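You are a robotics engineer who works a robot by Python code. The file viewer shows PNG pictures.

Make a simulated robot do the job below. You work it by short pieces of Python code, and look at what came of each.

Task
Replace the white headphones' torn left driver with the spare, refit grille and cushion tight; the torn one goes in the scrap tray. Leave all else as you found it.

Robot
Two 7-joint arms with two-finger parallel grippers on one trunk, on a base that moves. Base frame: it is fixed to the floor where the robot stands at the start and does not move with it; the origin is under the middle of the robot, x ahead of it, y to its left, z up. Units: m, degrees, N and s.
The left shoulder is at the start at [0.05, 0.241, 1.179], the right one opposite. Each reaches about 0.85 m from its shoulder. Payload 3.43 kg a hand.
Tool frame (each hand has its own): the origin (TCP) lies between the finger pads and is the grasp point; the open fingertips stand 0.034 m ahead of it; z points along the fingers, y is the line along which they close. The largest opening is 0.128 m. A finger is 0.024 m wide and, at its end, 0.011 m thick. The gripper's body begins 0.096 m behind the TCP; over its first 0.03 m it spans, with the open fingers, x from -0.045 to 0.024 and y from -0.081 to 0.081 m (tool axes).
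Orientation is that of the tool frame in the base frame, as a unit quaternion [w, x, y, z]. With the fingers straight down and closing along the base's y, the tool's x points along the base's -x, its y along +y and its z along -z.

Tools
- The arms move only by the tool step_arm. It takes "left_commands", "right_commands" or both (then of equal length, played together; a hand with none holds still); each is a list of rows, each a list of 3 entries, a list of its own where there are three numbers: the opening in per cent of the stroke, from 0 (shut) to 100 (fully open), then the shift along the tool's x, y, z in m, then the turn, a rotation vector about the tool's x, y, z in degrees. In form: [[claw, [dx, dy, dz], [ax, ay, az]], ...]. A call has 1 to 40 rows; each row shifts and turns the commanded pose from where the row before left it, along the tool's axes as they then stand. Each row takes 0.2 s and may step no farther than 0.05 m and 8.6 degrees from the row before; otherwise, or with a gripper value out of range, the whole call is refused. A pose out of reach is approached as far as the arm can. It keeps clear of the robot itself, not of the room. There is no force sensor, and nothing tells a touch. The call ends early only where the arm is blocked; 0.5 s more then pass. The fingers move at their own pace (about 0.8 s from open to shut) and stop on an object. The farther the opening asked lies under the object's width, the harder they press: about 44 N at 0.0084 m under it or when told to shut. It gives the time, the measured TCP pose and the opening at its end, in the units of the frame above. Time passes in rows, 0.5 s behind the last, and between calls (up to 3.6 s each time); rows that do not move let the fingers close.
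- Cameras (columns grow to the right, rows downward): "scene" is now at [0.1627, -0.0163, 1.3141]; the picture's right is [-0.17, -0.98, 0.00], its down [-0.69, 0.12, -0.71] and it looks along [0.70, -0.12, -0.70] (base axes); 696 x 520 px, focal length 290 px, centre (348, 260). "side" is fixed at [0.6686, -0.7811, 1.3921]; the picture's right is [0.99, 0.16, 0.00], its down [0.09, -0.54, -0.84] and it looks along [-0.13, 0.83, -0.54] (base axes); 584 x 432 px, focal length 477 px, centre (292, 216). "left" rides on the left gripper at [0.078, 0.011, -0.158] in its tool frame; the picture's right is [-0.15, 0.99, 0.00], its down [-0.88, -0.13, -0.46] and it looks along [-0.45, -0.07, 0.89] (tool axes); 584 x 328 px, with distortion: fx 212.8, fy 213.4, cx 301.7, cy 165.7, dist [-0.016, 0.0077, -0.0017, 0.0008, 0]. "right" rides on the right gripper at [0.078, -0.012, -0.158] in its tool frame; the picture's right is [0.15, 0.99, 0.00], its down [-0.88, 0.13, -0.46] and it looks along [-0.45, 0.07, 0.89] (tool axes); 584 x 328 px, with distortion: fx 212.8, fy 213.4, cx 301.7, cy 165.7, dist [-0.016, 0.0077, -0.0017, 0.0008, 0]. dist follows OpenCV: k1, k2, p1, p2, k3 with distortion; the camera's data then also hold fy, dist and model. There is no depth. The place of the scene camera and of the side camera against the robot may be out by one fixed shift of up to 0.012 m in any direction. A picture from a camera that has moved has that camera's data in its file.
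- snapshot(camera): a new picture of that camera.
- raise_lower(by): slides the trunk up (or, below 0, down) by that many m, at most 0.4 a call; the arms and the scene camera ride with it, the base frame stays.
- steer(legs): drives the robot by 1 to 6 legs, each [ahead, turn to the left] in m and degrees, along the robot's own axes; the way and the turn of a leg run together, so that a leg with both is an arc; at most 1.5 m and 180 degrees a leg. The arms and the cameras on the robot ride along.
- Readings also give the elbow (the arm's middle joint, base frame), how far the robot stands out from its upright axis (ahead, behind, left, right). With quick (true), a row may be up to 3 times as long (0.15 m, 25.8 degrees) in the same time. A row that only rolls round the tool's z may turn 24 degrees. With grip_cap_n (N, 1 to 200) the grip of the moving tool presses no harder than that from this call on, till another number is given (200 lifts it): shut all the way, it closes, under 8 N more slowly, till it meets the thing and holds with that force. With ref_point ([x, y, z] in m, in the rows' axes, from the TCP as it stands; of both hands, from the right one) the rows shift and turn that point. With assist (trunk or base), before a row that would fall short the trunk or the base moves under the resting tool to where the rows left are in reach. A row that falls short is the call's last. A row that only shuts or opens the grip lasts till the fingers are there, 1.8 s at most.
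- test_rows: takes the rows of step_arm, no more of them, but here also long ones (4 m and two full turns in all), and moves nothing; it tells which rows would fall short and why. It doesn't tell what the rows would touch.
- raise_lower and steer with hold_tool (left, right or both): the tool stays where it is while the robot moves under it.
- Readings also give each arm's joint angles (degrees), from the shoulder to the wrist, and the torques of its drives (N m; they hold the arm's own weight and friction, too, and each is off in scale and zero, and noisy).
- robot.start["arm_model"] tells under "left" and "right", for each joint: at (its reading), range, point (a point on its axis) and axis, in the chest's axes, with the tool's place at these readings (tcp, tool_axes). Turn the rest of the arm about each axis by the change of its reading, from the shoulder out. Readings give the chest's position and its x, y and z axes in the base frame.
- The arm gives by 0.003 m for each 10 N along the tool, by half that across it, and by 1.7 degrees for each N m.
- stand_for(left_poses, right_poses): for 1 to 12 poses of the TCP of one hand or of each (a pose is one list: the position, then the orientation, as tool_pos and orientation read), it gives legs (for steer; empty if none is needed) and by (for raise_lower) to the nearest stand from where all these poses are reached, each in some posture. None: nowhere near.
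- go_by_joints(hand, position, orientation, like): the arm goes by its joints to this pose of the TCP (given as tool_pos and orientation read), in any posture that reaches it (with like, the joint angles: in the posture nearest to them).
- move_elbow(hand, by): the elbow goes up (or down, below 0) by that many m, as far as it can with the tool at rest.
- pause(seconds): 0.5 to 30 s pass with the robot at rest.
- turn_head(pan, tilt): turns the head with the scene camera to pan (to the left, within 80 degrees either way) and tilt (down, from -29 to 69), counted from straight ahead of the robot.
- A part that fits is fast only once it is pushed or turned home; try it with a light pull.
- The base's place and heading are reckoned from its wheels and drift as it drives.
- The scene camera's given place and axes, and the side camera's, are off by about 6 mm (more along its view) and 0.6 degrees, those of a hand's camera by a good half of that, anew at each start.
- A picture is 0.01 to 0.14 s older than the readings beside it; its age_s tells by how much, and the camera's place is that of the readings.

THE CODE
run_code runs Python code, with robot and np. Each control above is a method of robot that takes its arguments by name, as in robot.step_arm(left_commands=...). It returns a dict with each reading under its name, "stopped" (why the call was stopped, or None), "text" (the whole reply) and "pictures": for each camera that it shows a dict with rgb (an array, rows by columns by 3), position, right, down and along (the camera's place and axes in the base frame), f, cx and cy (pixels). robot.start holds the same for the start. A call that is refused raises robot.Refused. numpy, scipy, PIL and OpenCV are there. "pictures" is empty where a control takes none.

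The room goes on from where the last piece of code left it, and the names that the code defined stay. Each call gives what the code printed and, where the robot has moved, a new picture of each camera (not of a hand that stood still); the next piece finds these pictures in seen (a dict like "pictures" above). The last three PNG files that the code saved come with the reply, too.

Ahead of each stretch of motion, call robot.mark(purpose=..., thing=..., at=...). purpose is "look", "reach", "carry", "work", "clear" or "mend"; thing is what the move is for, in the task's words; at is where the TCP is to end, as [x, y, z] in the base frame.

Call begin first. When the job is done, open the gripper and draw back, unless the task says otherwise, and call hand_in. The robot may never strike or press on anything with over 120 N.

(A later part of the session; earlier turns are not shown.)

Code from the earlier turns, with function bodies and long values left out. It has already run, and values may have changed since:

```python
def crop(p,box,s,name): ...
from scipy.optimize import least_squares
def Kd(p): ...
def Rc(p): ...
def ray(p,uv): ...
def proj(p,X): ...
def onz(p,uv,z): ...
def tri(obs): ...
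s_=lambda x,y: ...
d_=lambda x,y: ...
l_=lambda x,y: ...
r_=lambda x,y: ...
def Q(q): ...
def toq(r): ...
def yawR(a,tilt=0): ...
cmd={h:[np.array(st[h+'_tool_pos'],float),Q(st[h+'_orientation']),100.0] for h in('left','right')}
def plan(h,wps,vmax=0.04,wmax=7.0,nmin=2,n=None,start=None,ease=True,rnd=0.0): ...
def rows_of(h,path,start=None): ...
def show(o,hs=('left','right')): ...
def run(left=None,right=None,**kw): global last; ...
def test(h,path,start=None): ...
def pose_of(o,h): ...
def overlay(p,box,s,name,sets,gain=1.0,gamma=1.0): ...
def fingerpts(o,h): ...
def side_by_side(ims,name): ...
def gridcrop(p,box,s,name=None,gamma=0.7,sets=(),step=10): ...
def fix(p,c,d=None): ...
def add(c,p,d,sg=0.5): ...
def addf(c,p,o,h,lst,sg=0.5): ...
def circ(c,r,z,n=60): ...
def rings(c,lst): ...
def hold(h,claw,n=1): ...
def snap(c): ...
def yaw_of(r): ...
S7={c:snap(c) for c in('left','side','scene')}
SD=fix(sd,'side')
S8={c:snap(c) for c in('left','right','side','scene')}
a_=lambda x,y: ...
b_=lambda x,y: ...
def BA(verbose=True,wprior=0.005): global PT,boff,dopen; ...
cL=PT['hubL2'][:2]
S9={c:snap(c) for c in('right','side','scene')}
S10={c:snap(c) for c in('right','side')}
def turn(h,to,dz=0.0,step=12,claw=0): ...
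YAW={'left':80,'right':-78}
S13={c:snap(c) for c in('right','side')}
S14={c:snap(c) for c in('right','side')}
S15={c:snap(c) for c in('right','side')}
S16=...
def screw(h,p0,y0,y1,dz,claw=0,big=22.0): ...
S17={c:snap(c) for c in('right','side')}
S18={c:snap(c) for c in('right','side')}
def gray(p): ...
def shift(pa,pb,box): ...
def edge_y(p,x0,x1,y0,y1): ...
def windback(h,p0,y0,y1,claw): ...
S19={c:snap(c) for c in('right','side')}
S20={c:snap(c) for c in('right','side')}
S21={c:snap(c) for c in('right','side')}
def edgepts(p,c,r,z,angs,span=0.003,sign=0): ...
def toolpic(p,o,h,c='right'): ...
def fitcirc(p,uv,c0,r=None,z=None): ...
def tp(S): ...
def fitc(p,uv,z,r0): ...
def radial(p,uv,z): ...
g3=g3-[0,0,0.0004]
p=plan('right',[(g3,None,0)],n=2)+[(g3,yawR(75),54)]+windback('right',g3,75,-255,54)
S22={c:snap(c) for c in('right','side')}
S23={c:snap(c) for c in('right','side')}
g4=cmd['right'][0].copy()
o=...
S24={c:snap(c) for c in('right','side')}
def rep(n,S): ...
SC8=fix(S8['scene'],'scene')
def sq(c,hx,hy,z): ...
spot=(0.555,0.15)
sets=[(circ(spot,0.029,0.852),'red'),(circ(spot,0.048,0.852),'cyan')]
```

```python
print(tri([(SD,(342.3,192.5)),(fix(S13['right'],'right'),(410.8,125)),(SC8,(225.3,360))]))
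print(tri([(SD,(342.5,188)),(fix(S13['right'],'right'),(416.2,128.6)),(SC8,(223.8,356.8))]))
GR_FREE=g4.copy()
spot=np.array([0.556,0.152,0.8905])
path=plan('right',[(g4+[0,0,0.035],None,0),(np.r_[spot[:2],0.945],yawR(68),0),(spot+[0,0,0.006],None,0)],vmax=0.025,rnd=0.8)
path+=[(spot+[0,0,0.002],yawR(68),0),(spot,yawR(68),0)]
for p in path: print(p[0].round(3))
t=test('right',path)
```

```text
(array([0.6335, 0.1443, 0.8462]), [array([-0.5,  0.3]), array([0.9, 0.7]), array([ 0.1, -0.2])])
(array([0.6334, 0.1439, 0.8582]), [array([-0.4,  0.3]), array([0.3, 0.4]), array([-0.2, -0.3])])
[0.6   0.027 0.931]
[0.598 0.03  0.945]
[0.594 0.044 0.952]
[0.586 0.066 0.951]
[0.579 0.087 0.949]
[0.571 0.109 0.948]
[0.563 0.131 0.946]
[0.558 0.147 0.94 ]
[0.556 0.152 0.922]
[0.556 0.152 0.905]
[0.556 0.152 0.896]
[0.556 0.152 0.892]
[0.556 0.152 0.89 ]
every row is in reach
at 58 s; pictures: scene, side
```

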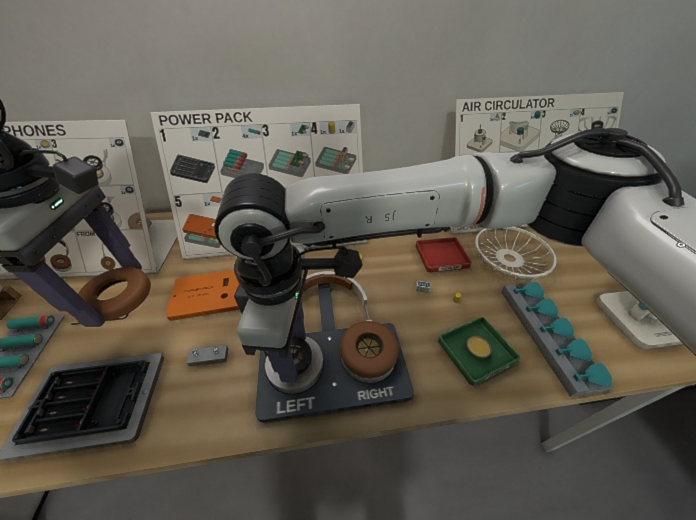

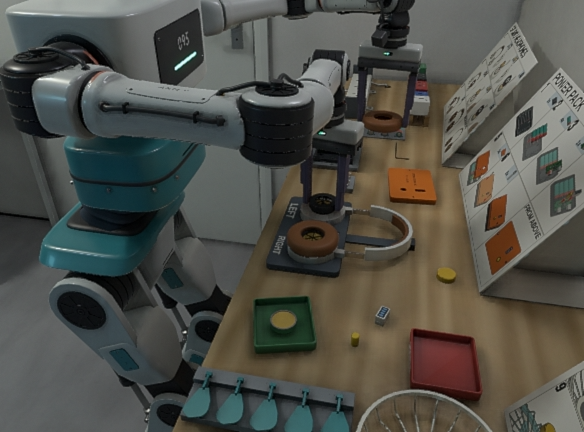

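```python
spot=np.array([0.556,0.152,0.8882])
robot.mark(purpose="carry",thing="left grille",at=spot.tolist())
path=plan('right',[(g4+[0,0,0.035],None,0),(np.r_[spot[:2],0.945],yawR(68),0),(spot+[0,0,0.006],None,0)],vmax=0.025,rnd=0.8)
path+=[(spot+[0,0,0.002],yawR(68),0),(spot,yawR(68),0)]
o=run(right=path);YAW['right']=68
O25=o;S25={c:snap(c) for c in('right','side','scene')}
sets=rings(spot,[(0.029,0.850,'red')])+[(fingerpts(o,'right'),'cyan')]
side_by_side([gridcrop(fix(S25['side'],'side'),(280,160,340,205),10,sets=sets),gridcrop(fix(S25['side'],'side'),(295,185,355,230),10)],'a.png')
gridcrop(fix(S25['scene'],'scene'),(255,325,335,400),12,'b.png')
gridcrop(fix(S25['right'],'right'),(170,0,380,200),5,'c.png')
```

```text
t 61.2 stopped None
right [0.5571 0.1522 0.8872] err mm [ 1.1  0.2 -1. ] rot err [-0.1   0.35  0.24] open 0.0568
   j [85.1, -14.2, -96.4, 78.5, -93.4, 84.0, -155.3] tq [11.71, -0.83, 6.26, 0.43, -0.02, -0.05, 0.04] elb [0.5539, -0.1449, 1.1542]
at 61 s; pictures: scene, right, side, a.png, b.png, c.png
```

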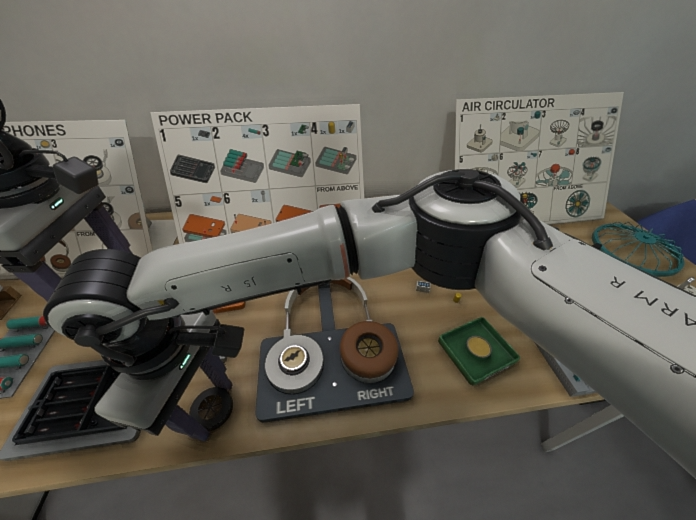

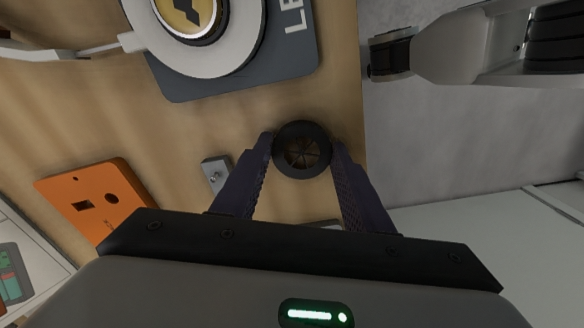

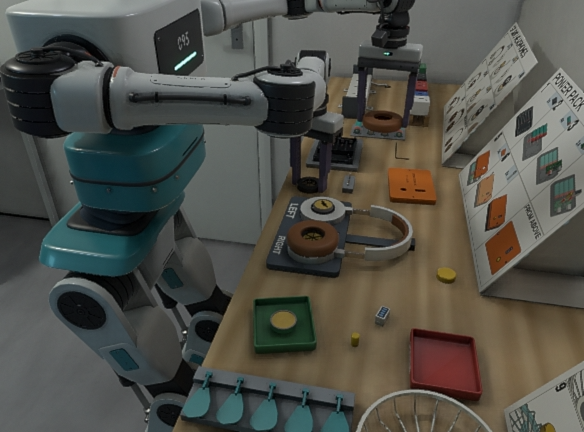

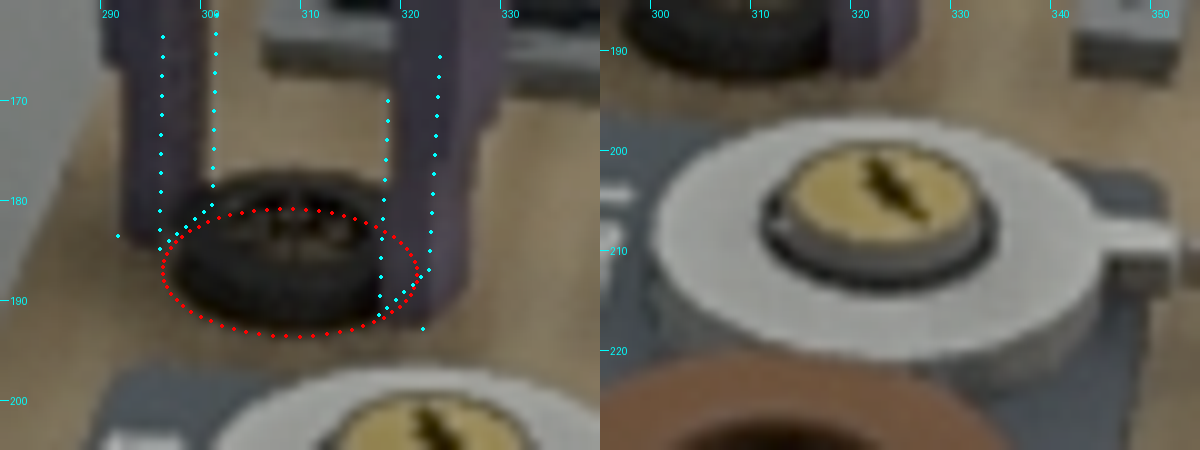

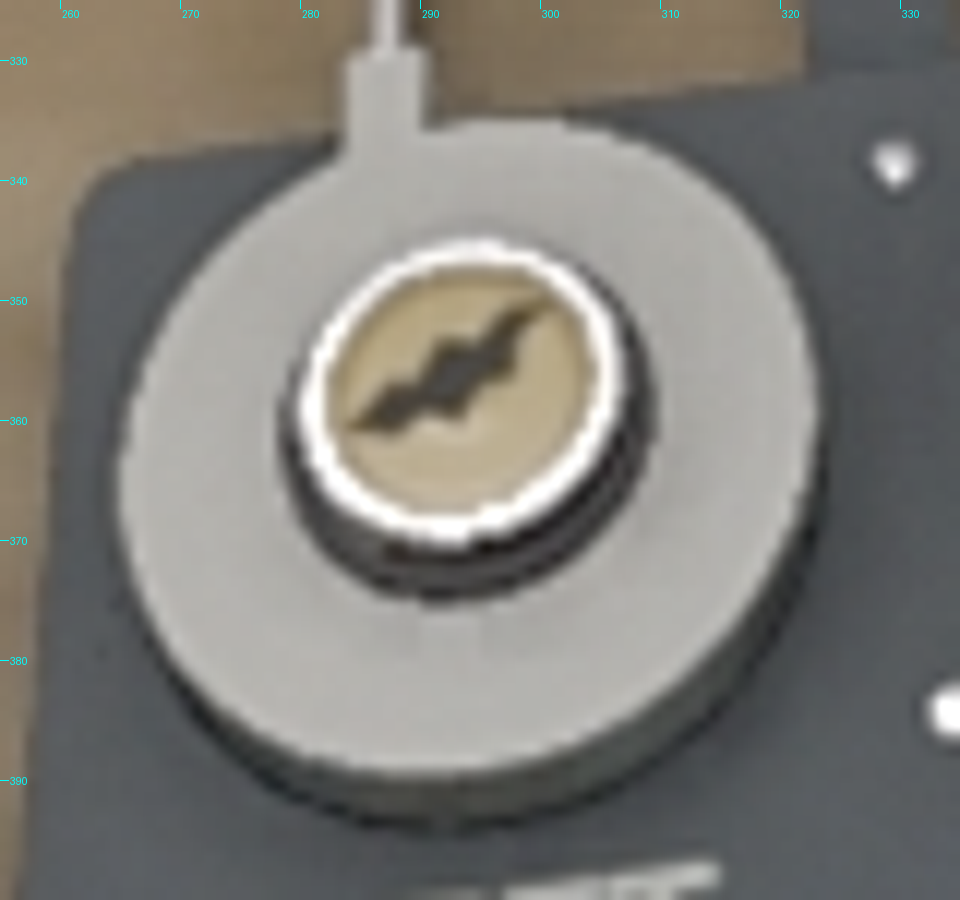

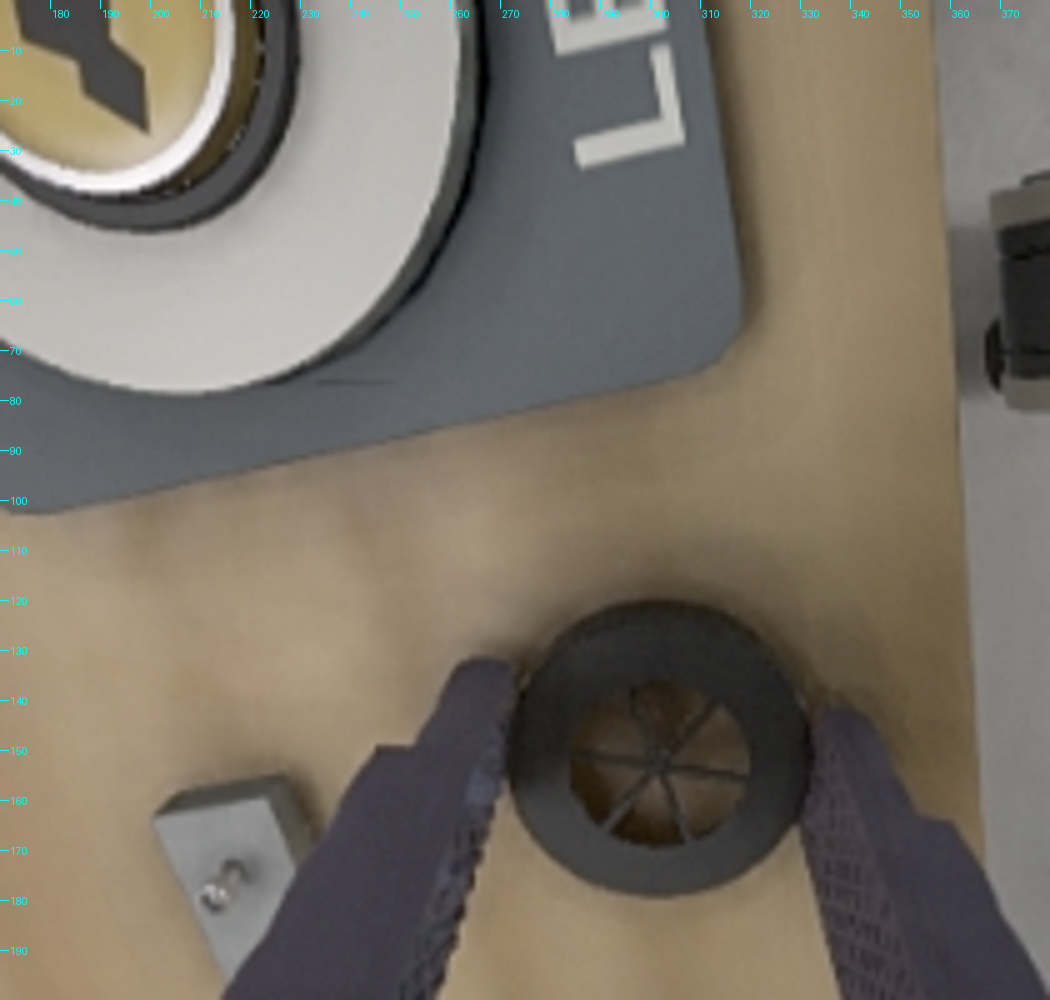

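```python
spot=spot-[0,0,0.0012]
robot.mark(purpose="clear",thing="left grille",at=spot.tolist())
o=run(right=[(spot,yawR(68),0),(spot,yawR(68),0),(spot,yawR(68),56)])
O26=o;S26={c:snap(c) for c in('right','side','scene')}
for S in (S24,S25,S26):
    q=tp(S);e2=edgepts(q,(0,0),0.029,-0.026,np.radians(np.r_[np.arange(-45,45,1.)]),span=0.003,sign=1)
    print(e2.mean(0).round(2), end=' ')
    q=dict(SD);q['rgb']=S['side']['rgb']
    print(edgepts(q,spot,0.029,0.860,np.radians(np.arange(65,130,1.)),span=0.009,sign=1)[:,1].mean().round(2))
cD=cL
sets=rings(cD,[(0.020,0.885,'red'),(0.020,0.879,'yellow'),(0.024,0.879,'lime'),(0.024,0.876,'cyan'),(0.0445,0.876,'white')])
gridcrop(fix(S26['side'],'side'),(297,190,349,225),22,'a.png',sets=sets)
gridcrop(fix(S26['scene'],'scene'),(262,332,328,396),14,'b.png',sets=sets)
gridcrop(fix(S26['right'],'right'),(110,0,280,90),7,'c.png',sets=sets)
```

```text
t 62.3 stopped None
right [0.5571 0.1522 0.8867] err mm [ 1.1  0.2 -0.3] rot err [-0.16  0.44  0.24] open 0.0721
   j [85.1, -14.2, -96.5, 78.4, -93.4, 84.0, -155.3] tq [12.17, -0.81, 6.12, 0.49, -0.01, 0.0, 0.04] elb [0.5547, -0.1462, 1.1529]
[297.12 176.57] 177.28
[297.11 176.6 ] 177.16
[297.13 176.52] 177.46
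at 62 s; pictures: scene, right, side, a.png, b.png, c.png
```

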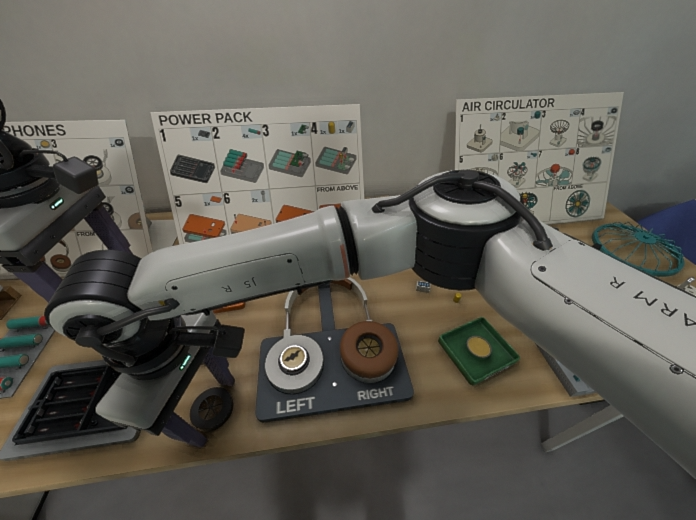

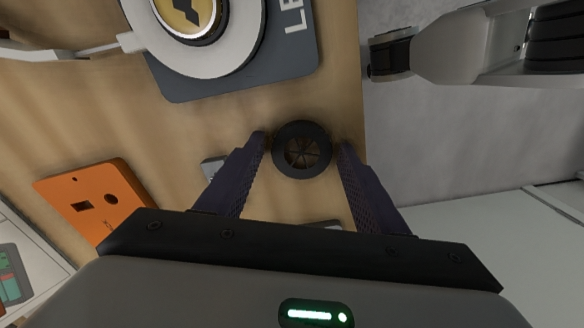

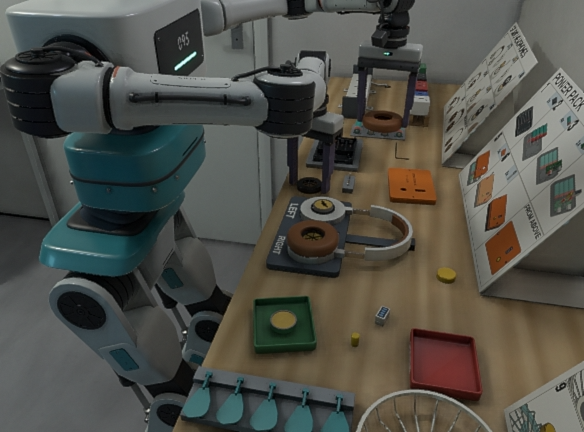

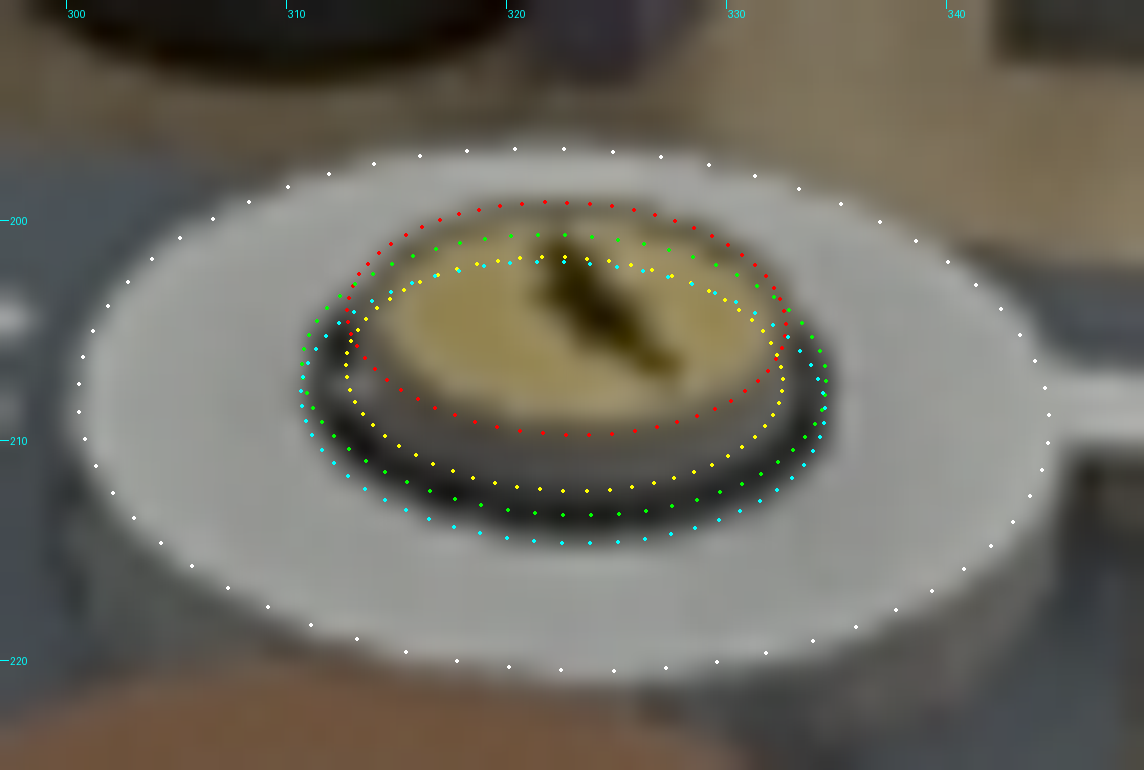

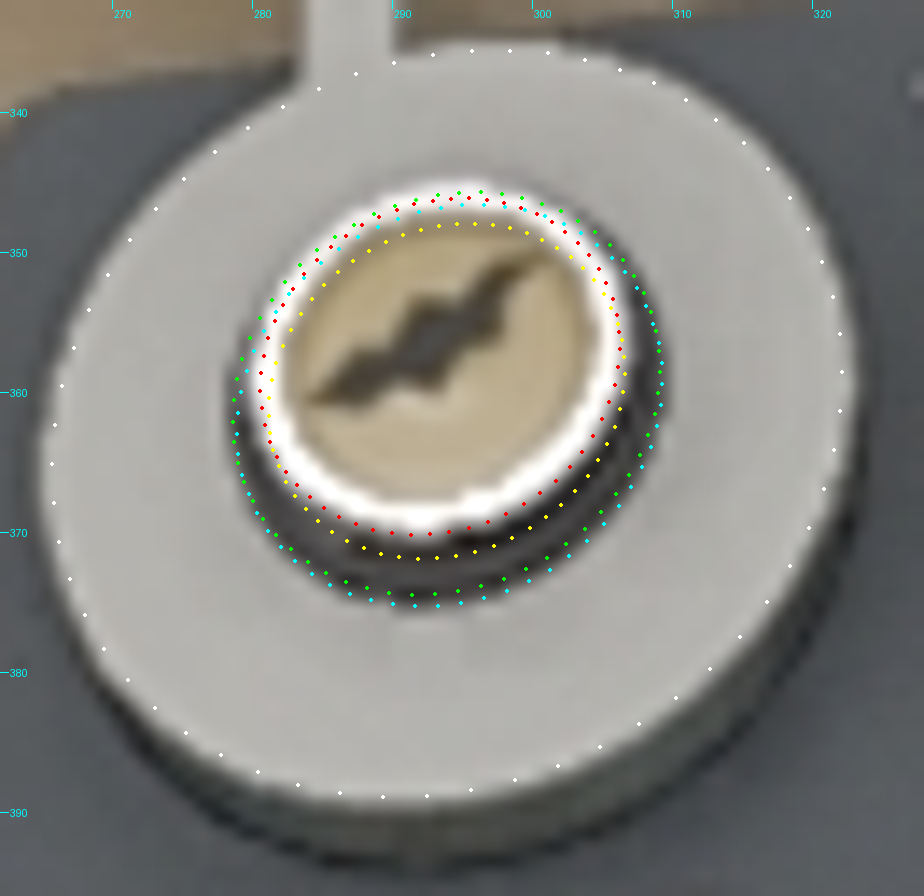

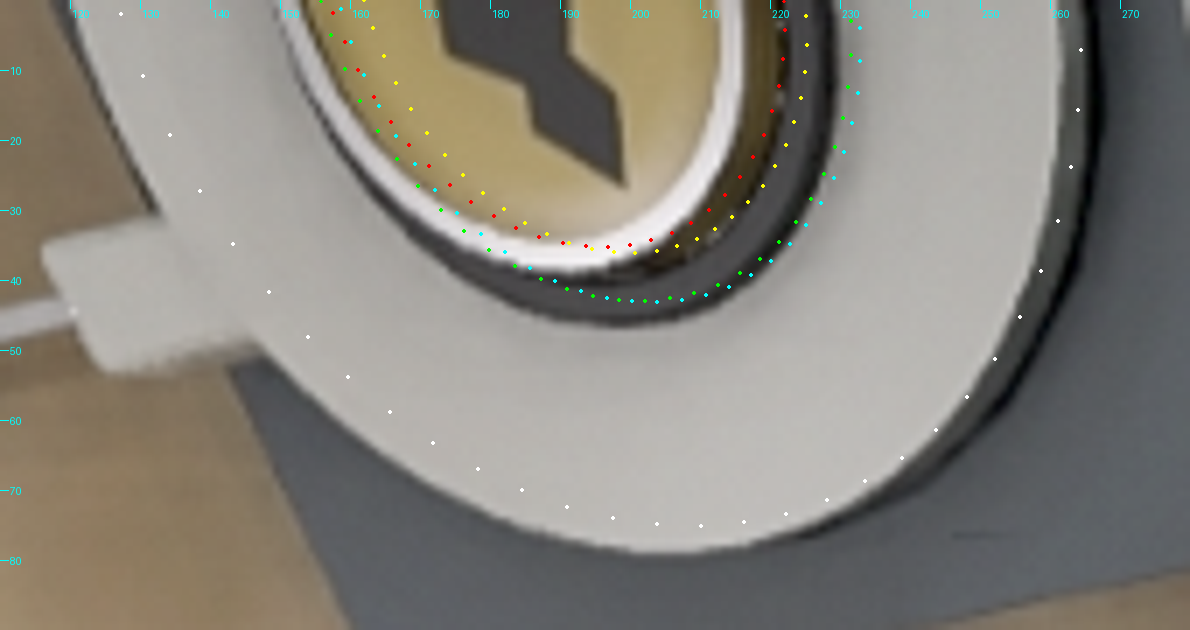

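```python
GR_SPOT=spot.copy()
gd=np.array([0.5997,0.0274,0.9152]);YD=-10
robot.mark(purpose="reach",thing="torn left driver",at=gd.tolist())
path=plan('right',[(spot+[0,0,0.03],yawR(66),56),((0.565,0.125,0.95),yawR(50),50),(np.r_[gd[:2],0.952],yawR(YD+4),43),(gd+[0,0,0.006],yawR(YD),43)],vmax=0.025,wmax=8,rnd=0.7)
path+=[(gd+[0,0,0.002],yawR(YD),43),(gd,yawR(YD),43)]
print(len(path))
o=run(right=path);YAW['right']=YD
O27=o;S27={c:snap(c) for c in('right','side','scene')}
def tfit(S,r,z,angs=None,span=0.003,sign=0):
    q=tp(S);angs=np.arange(0,360,3.) if angs is None else angs
    e=edgepts(q,(0,0),r,z,np.radians(angs),span=span,sign=sign);return fitc(q,e,z,r)
sets=rings((0.0007,0.0004),[(0.020,-0.0285,'red'),(0.024,-0.036,'lime'),(0.0445,-0.038,'yellow')])
gridcrop(tp(S27),(245,90,360,195),9,'a.png',sets=sets)
gridcrop(fix(S27['side'],'side'),(297,180,349,225),20,'b.png',sets=[(fingerpts(o,'right'),'cyan')])
```

```text
16
t 65.8 stopped None
right [0.5998 0.0272 0.9148] err mm [ 0.1 -0.2 -0.4] rot err [ 0.22 -0.13  0.13] open 0.0554
   j [88.3, 9.2, -94.0, 96.7, -92.2, 85.8, -82.6] tq [12.63, -0.6, 6.37, 0.23, -0.07, -0.05, 0.01] elb [0.5673, -0.271, 1.1724]
at 66 s; pictures: scene, right, side, a.png, b.png
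```

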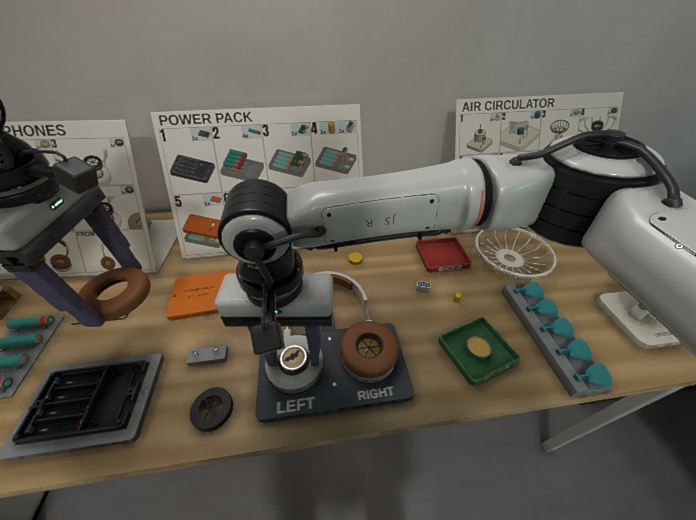

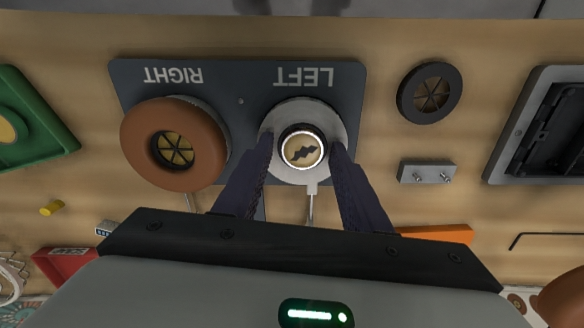

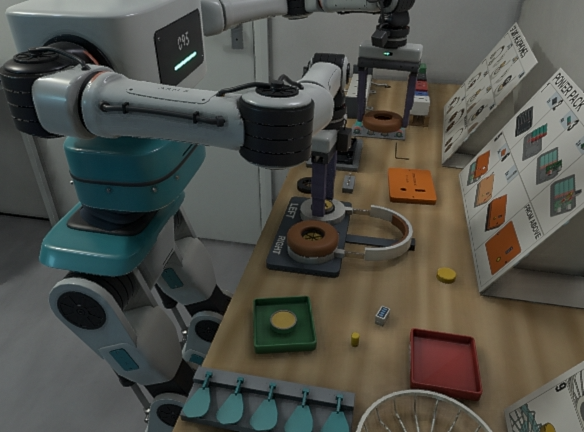

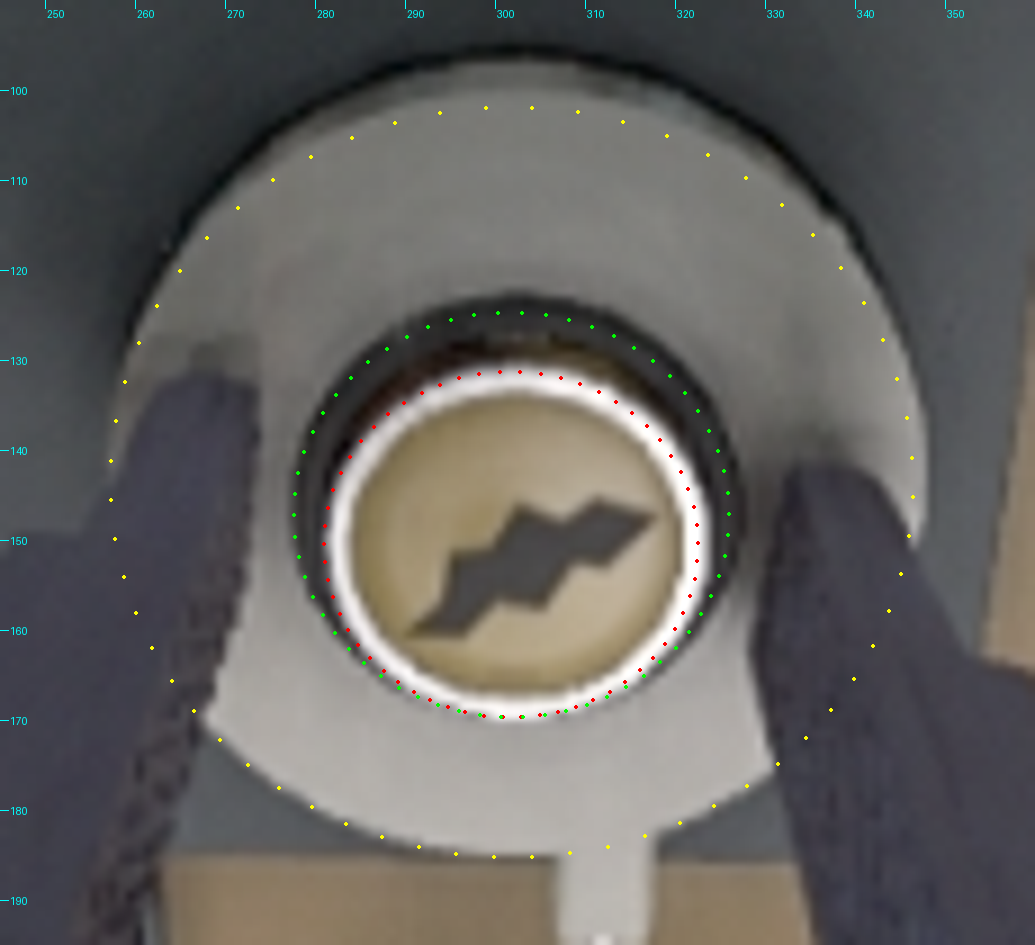

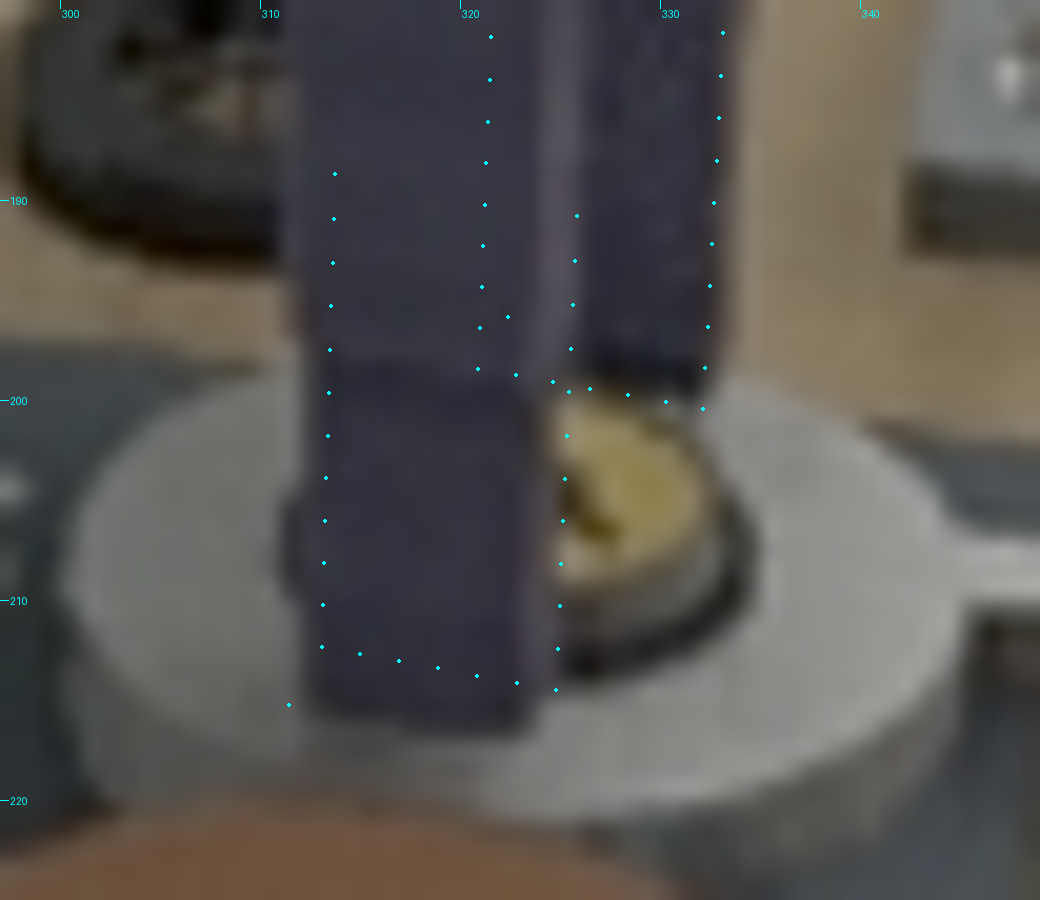

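```python
robot.mark(purpose="carry",thing="torn left driver",at=(gd+[0,0,0.006]).tolist())
o=run(right=hold('right',0),grip_cap_n=16)
O28=o;S28={c:snap(c) for c in('right','side','scene')}
o=run(right=plan('right',[(gd+[0,0,0.006],None,0)],n=3))
O29=o;S29={c:snap(c) for c in('right','side','scene')}
side_by_side([gridcrop(S28['right'],(245,90,360,195),5.5),gridcrop(S29['right'],(245,90,360,195),5.5)],'a.png')
side_by_side([gridcrop(S28['side'],(280,175,380,275),6),gridcrop(S29['side'],(280,175,380,275),6)],'b.png')
def hp(S): print('Rcush',shift(S7['side'],S['side'],(292,224,334,262)),'band L',shift(S7['side'],S['side'],(362,200,392,222)))
hp(S27);hp(S28);hp(S29)
```

```text
t 67.9 stopped None
right [0.6009 0.0274 0.9149] err mm [ 1.2  0.  -0.3] rot err [-0.02 -0.23  0.24] open 0.0388
   j [88.4, 9.0, -94.0, 96.6, -92.1, 86.0, -82.6] tq [12.21, -0.69, 5.63, -0.24, -0.01, -0.02, 0.06] elb [0.5694, -0.2698, 1.1711]
t 69.0 stopped None
right [0.5999 0.0294 0.9214] err mm [0.2 2.  0.2] rot err [-0.02 -0.23  0.24] open 0.0387
   j [88.8, 9.1, -93.5, 96.8, -91.6, 86.5, -82.5] tq [13.39, 0.06, 6.45, 0.49, 0.08, 0.04, 0.02] elb [0.5702, -0.272, 1.1718]
Rcush [-0.26 -0.21] band L [-0.17  0.26]
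Rcush [-0.08 -0.06] band L [-0.1   0.19]
Rcush [-0.07 -0.03] band L [-0.12  0.17]
at 69 s; pictures: scene, right, side, a.png, b.png
```

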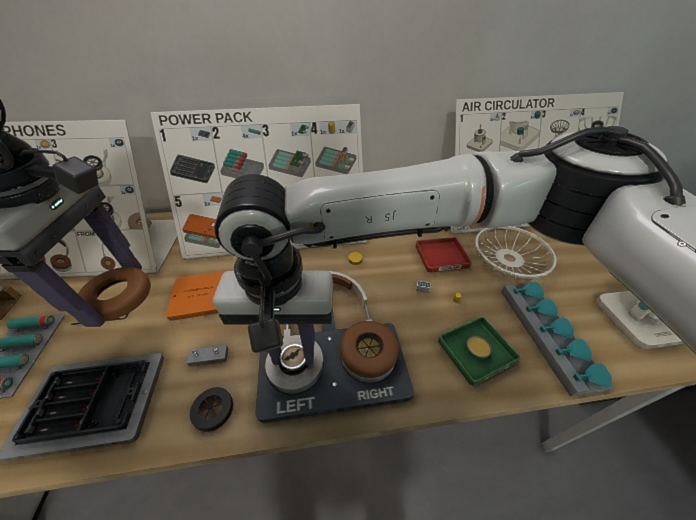

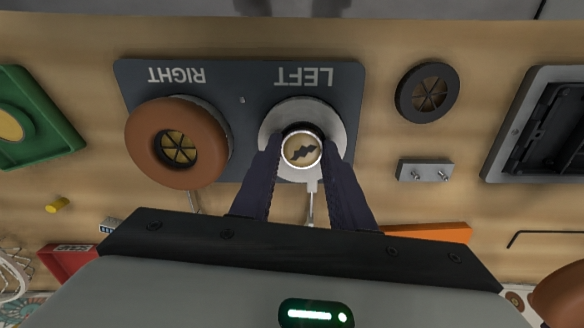

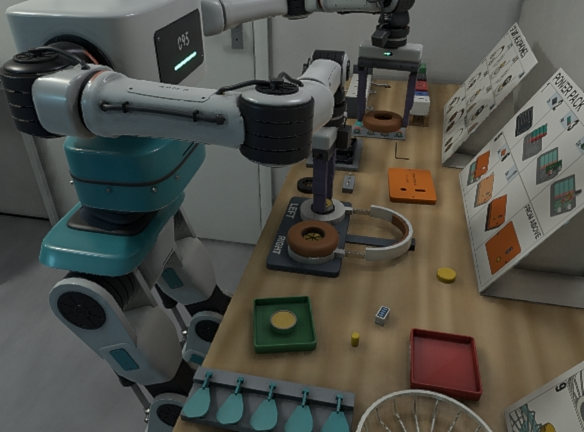

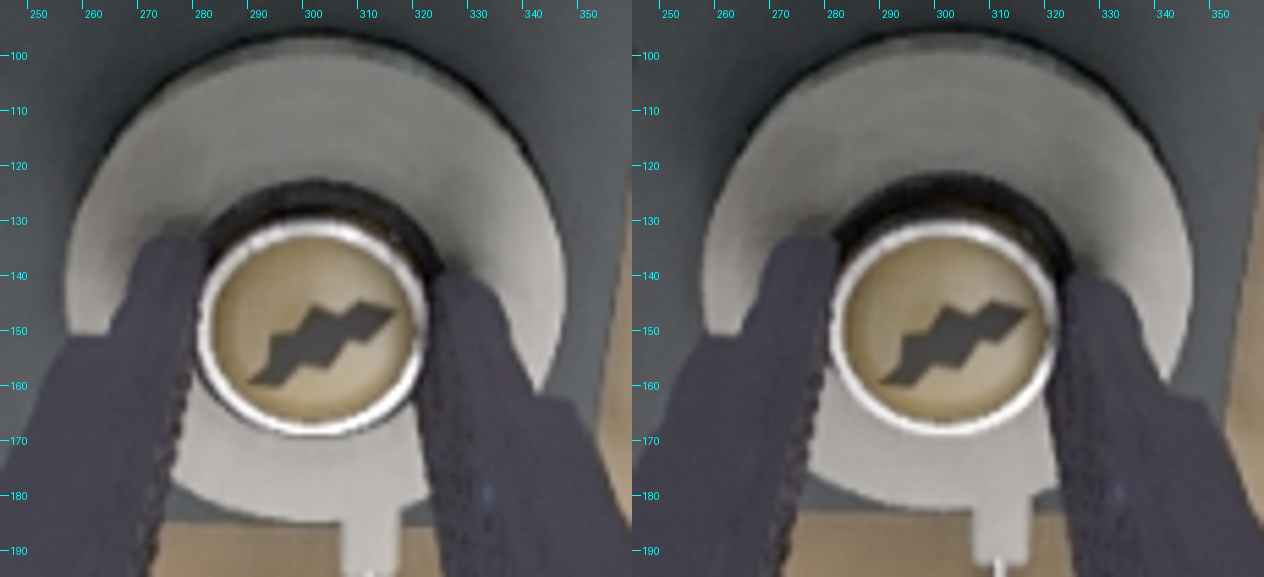

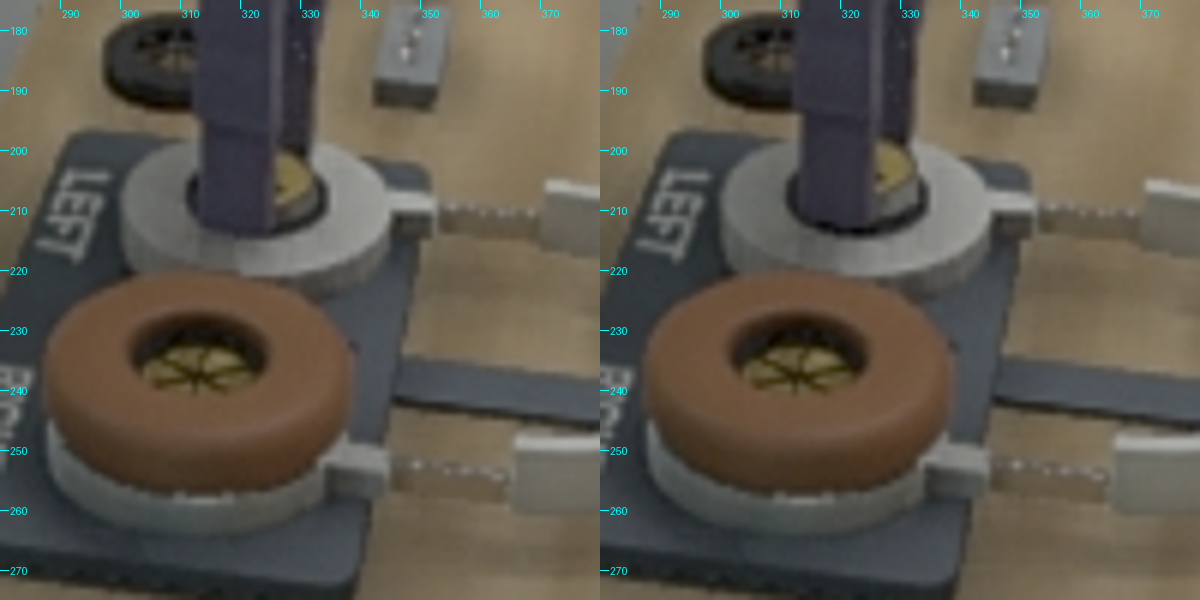

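```python
scrap=np.array([0.803,-0.314,0.8975])
path=plan('right',[(gd+[0,0,0.055],None,0),(np.r_[scrap[:2],0.965],yawR(-12),0),(scrap+[0,0,0.007],None,0)],vmax=0.035,rnd=0.7)
path+=[(scrap+[0,0,0.002],yawR(-12),0),(scrap,yawR(-12),0)]
print([p[0].round(3).tolist() for p in path])
t=test('right',path)
if 'every row' in t['text']:
    robot.mark(purpose="carry",thing="torn left driver",at=scrap.tolist())
    o=run(right=path)
    O30=o;S30={c:snap(c) for c in('right','side','scene')}
    gridcrop(S30['right'],(215,70,395,215),6,'a.png')
    gridcrop(fix(S30['side'],'side'),(395,310,495,410),9,'b.png',sets=[(fingerpts(o,'right'),'cyan')])
    side_by_side([gridcrop(S30['scene'],(262,332,328,396),9),gridcrop(S30['side'],(297,190,349,225),12)],'c.png')
```

```text
[[0.6, 0.027, 0.933], [0.601, 0.026, 0.956], [0.611, 0.009, 0.97], [0.628, -0.019, 0.969], [0.645, -0.048, 0.969], [0.662, -0.077, 0.969], [0.679, -0.105, 0.968], [0.696, -0.134, 0.968], [0.713, -0.163, 0.967], [0.73, -0.191, 0.967], [0.747, -0.22, 0.966], [0.764, -0.249, 0.966], [0.781, -0.277, 0.966], [0.797, -0.303, 0.962], [0.803, -0.314, 0.941], [0.803, -0.314, 0.916], [0.803, -0.314, 0.904], [0.803, -0.314, 0.9], [0.803, -0.314, 0.898]]
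every row is in reach
t 73.0 stopped None
right [ 0.8062 -0.3123  0.8964] err mm [ 3.2  1.7 -1.1] rot err [0.   0.   0.18] open 0.0387
   j [84.9, 35.8, -90.2, 57.8, -91.8, 85.1, -146.3] tq [15.35, -0.1, 5.21, 0.47, -0.06, -0.06, 0.08] elb [0.5208, -0.4047, 1.1606]
at 73 s; pictures: scene, right, side, a.png, b.png, c.png
```

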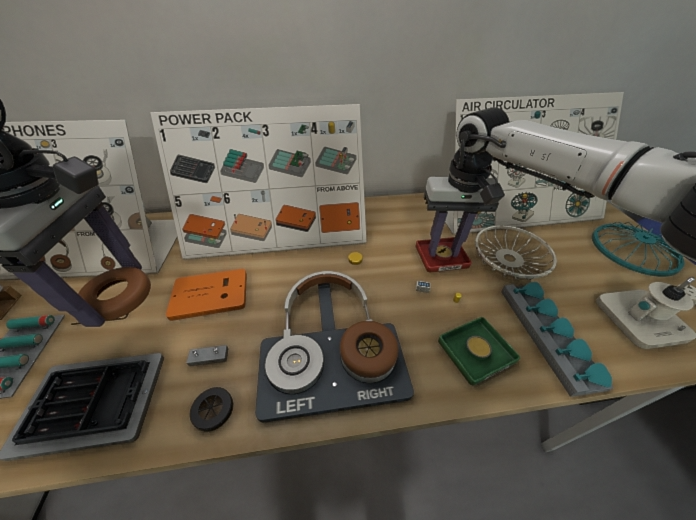

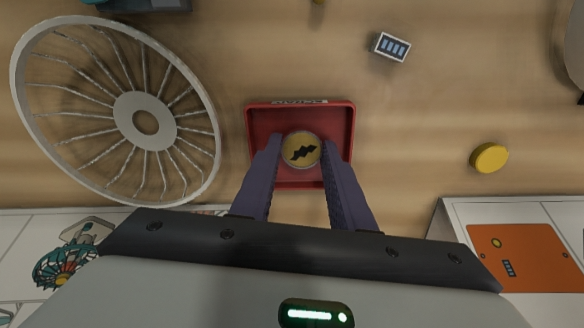

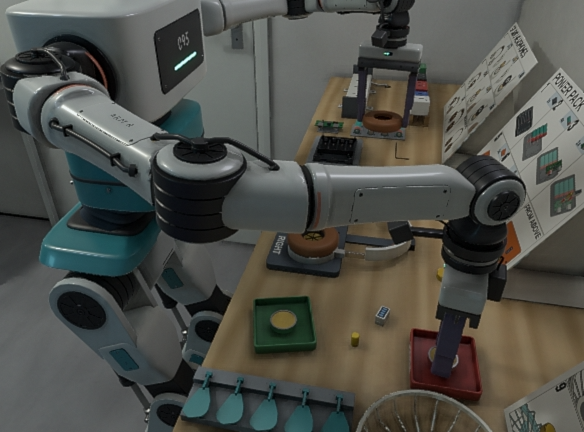

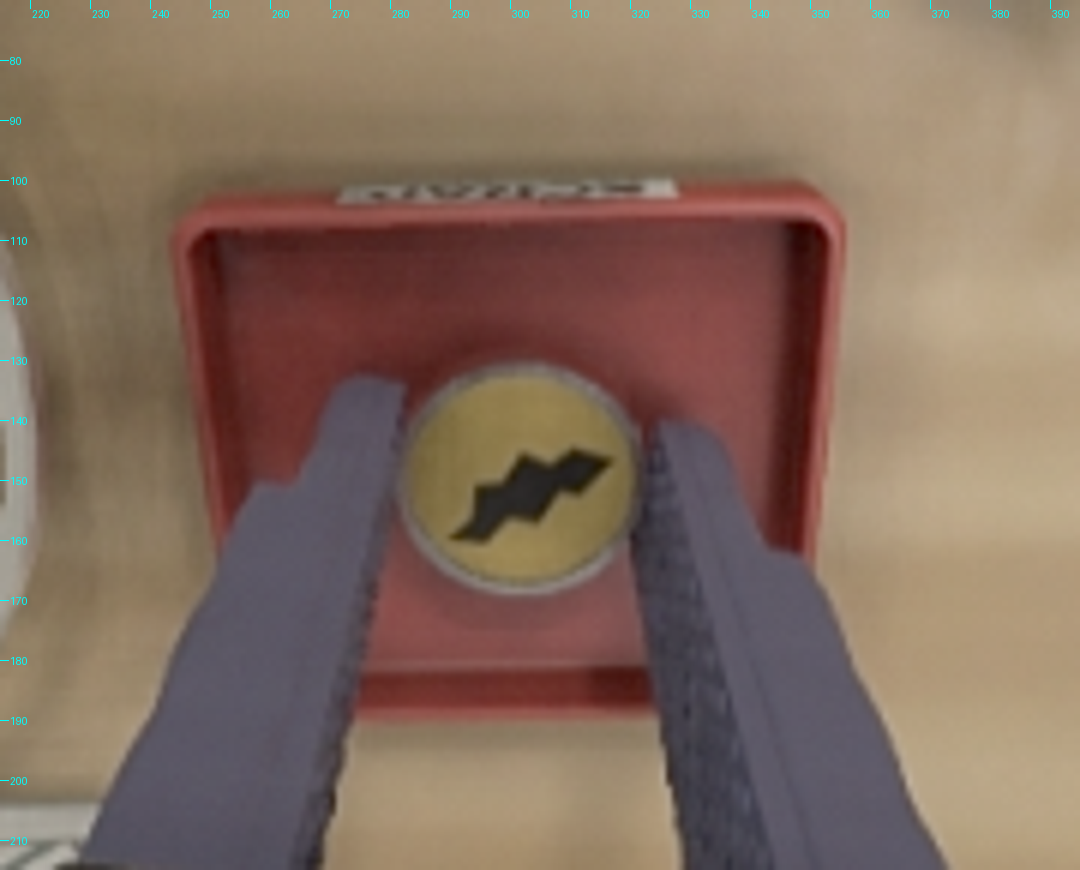

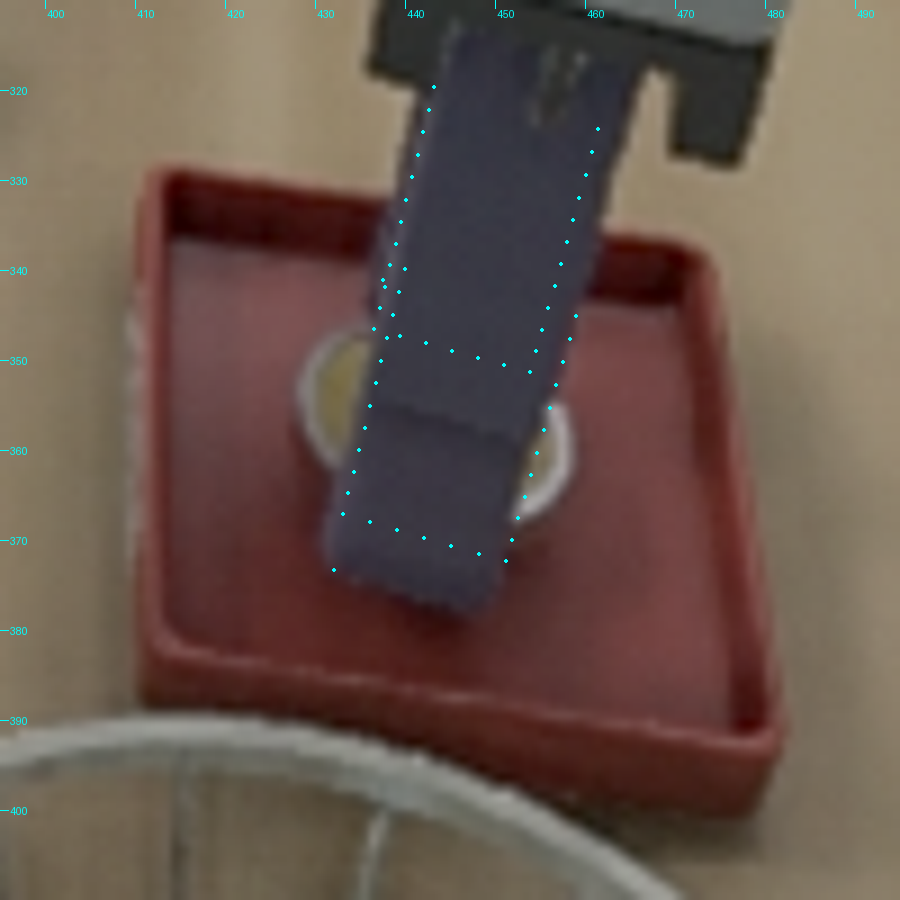

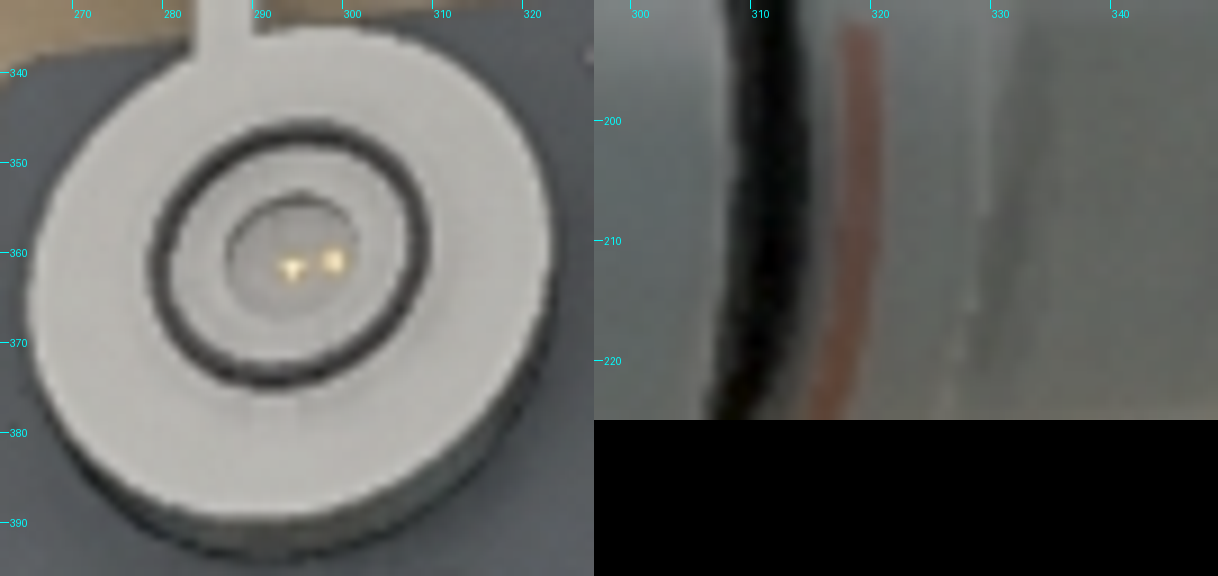

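```python
robot.mark(purpose="clear",thing="torn left driver",at=(scrap+[0,0,0.04]).tolist())
o=run(right=hold('right',43))
O31=o;S31={c:snap(c) for c in('right','side')}
def dfit(S,z=-0.0285,r=0.0172,c=(0,0)):
    """centre of the gold diaphragm in the tool picture, from its colour edge"""
    q=tp(S);rgb=q['rgb'].astype(np.float32);yl=(rgb[...,0]+rgb[...,1])/2-rgb[...,2]
    q2=dict(q);q2['rgb']=np.repeat(yl[...,None],3,2)
    for it in range(2):
        e=edgepts(q2,c,r,z,np.radians(np.arange(0,360,3.)),span=0.004,sign=-1)
        x,s=fitc(q,e,z,r);c=x[:2]/1000
    return x.round(2),round(s,2)
for S in (S27,S28,S29,S30,S31): print(dfit(S))
gs=np.array([0.5738,-0.2803,0.8975])
robot.mark(purpose="reach",thing="spare driver",at=gs.tolist())
path=plan('right',[(scrap+[0,0,0.045],None,43),(np.r_[gs[:2],0.943],yawR(YD),43),(gs+[0,0,0.008],None,43)],vmax=0.033,rnd=0.7)
o=run(right=path)
O32=o;S32={c:snap(c) for c in('right','side','scene')}
print(dfit(S32,z=-0.0365))
gridcrop(S32['right'],(215,70,395,215),6,'a.png')
side_by_side([gridcrop(S31['right'],(245,100,355,200),5),gridcrop(S32['side'],(395,310,495,410),5)],'b.png')
gridcrop(fix(S32['side'],'side'),(245,280,325,360),10,'c.png',sets=[(fingerpts(o,'right'),'cyan')])
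```

```text
t 73.8 stopped None
right [ 0.8063 -0.3123  0.8963] err mm [ 3.3  1.7 -1.2] rot err [0.   0.   0.18] open 0.0547
   j [84.9, 35.8, -90.2, 57.7, -91.8, 85.0, -146.3] tq [15.47, 0.11, 5.37, 0.32, -0.03, 0.01, 0.04] elb [0.5178, -0.4054, 1.1607]
(array([ 0.33,  1.09, 17.62]), np.float64(0.2))
(array([-0.13,  0.41, 17.6 ]), np.float64(0.18))
(array([-0.2 ,  0.42, 17.58]), np.float64(0.18))
(array([-0.19,  0.34, 17.57]), np.float64(0.24))
(array([-0.54,  0.18, 17.44]), np.float64(0.1))
t 76.7 stopped None
right [ 0.5764 -0.281   0.9029] err mm [ 2.6 -0.7 -2.6] rot err [0.   0.   0.02] open 0.0547
   j [86.2, 67.2, -94.5, 123.9, -95.6, 84.2, -113.1] tq [8.3, 0.0, 5.44, 0.42, -0.02, -0.08, 0.0] elb [0.3963, -0.5177, 1.1713]
(array([-0.59,  1.25, 17.54]), np.float64(0.13))
at 77 s; pictures: scene, right, side, a.png, b.png, c.png
```

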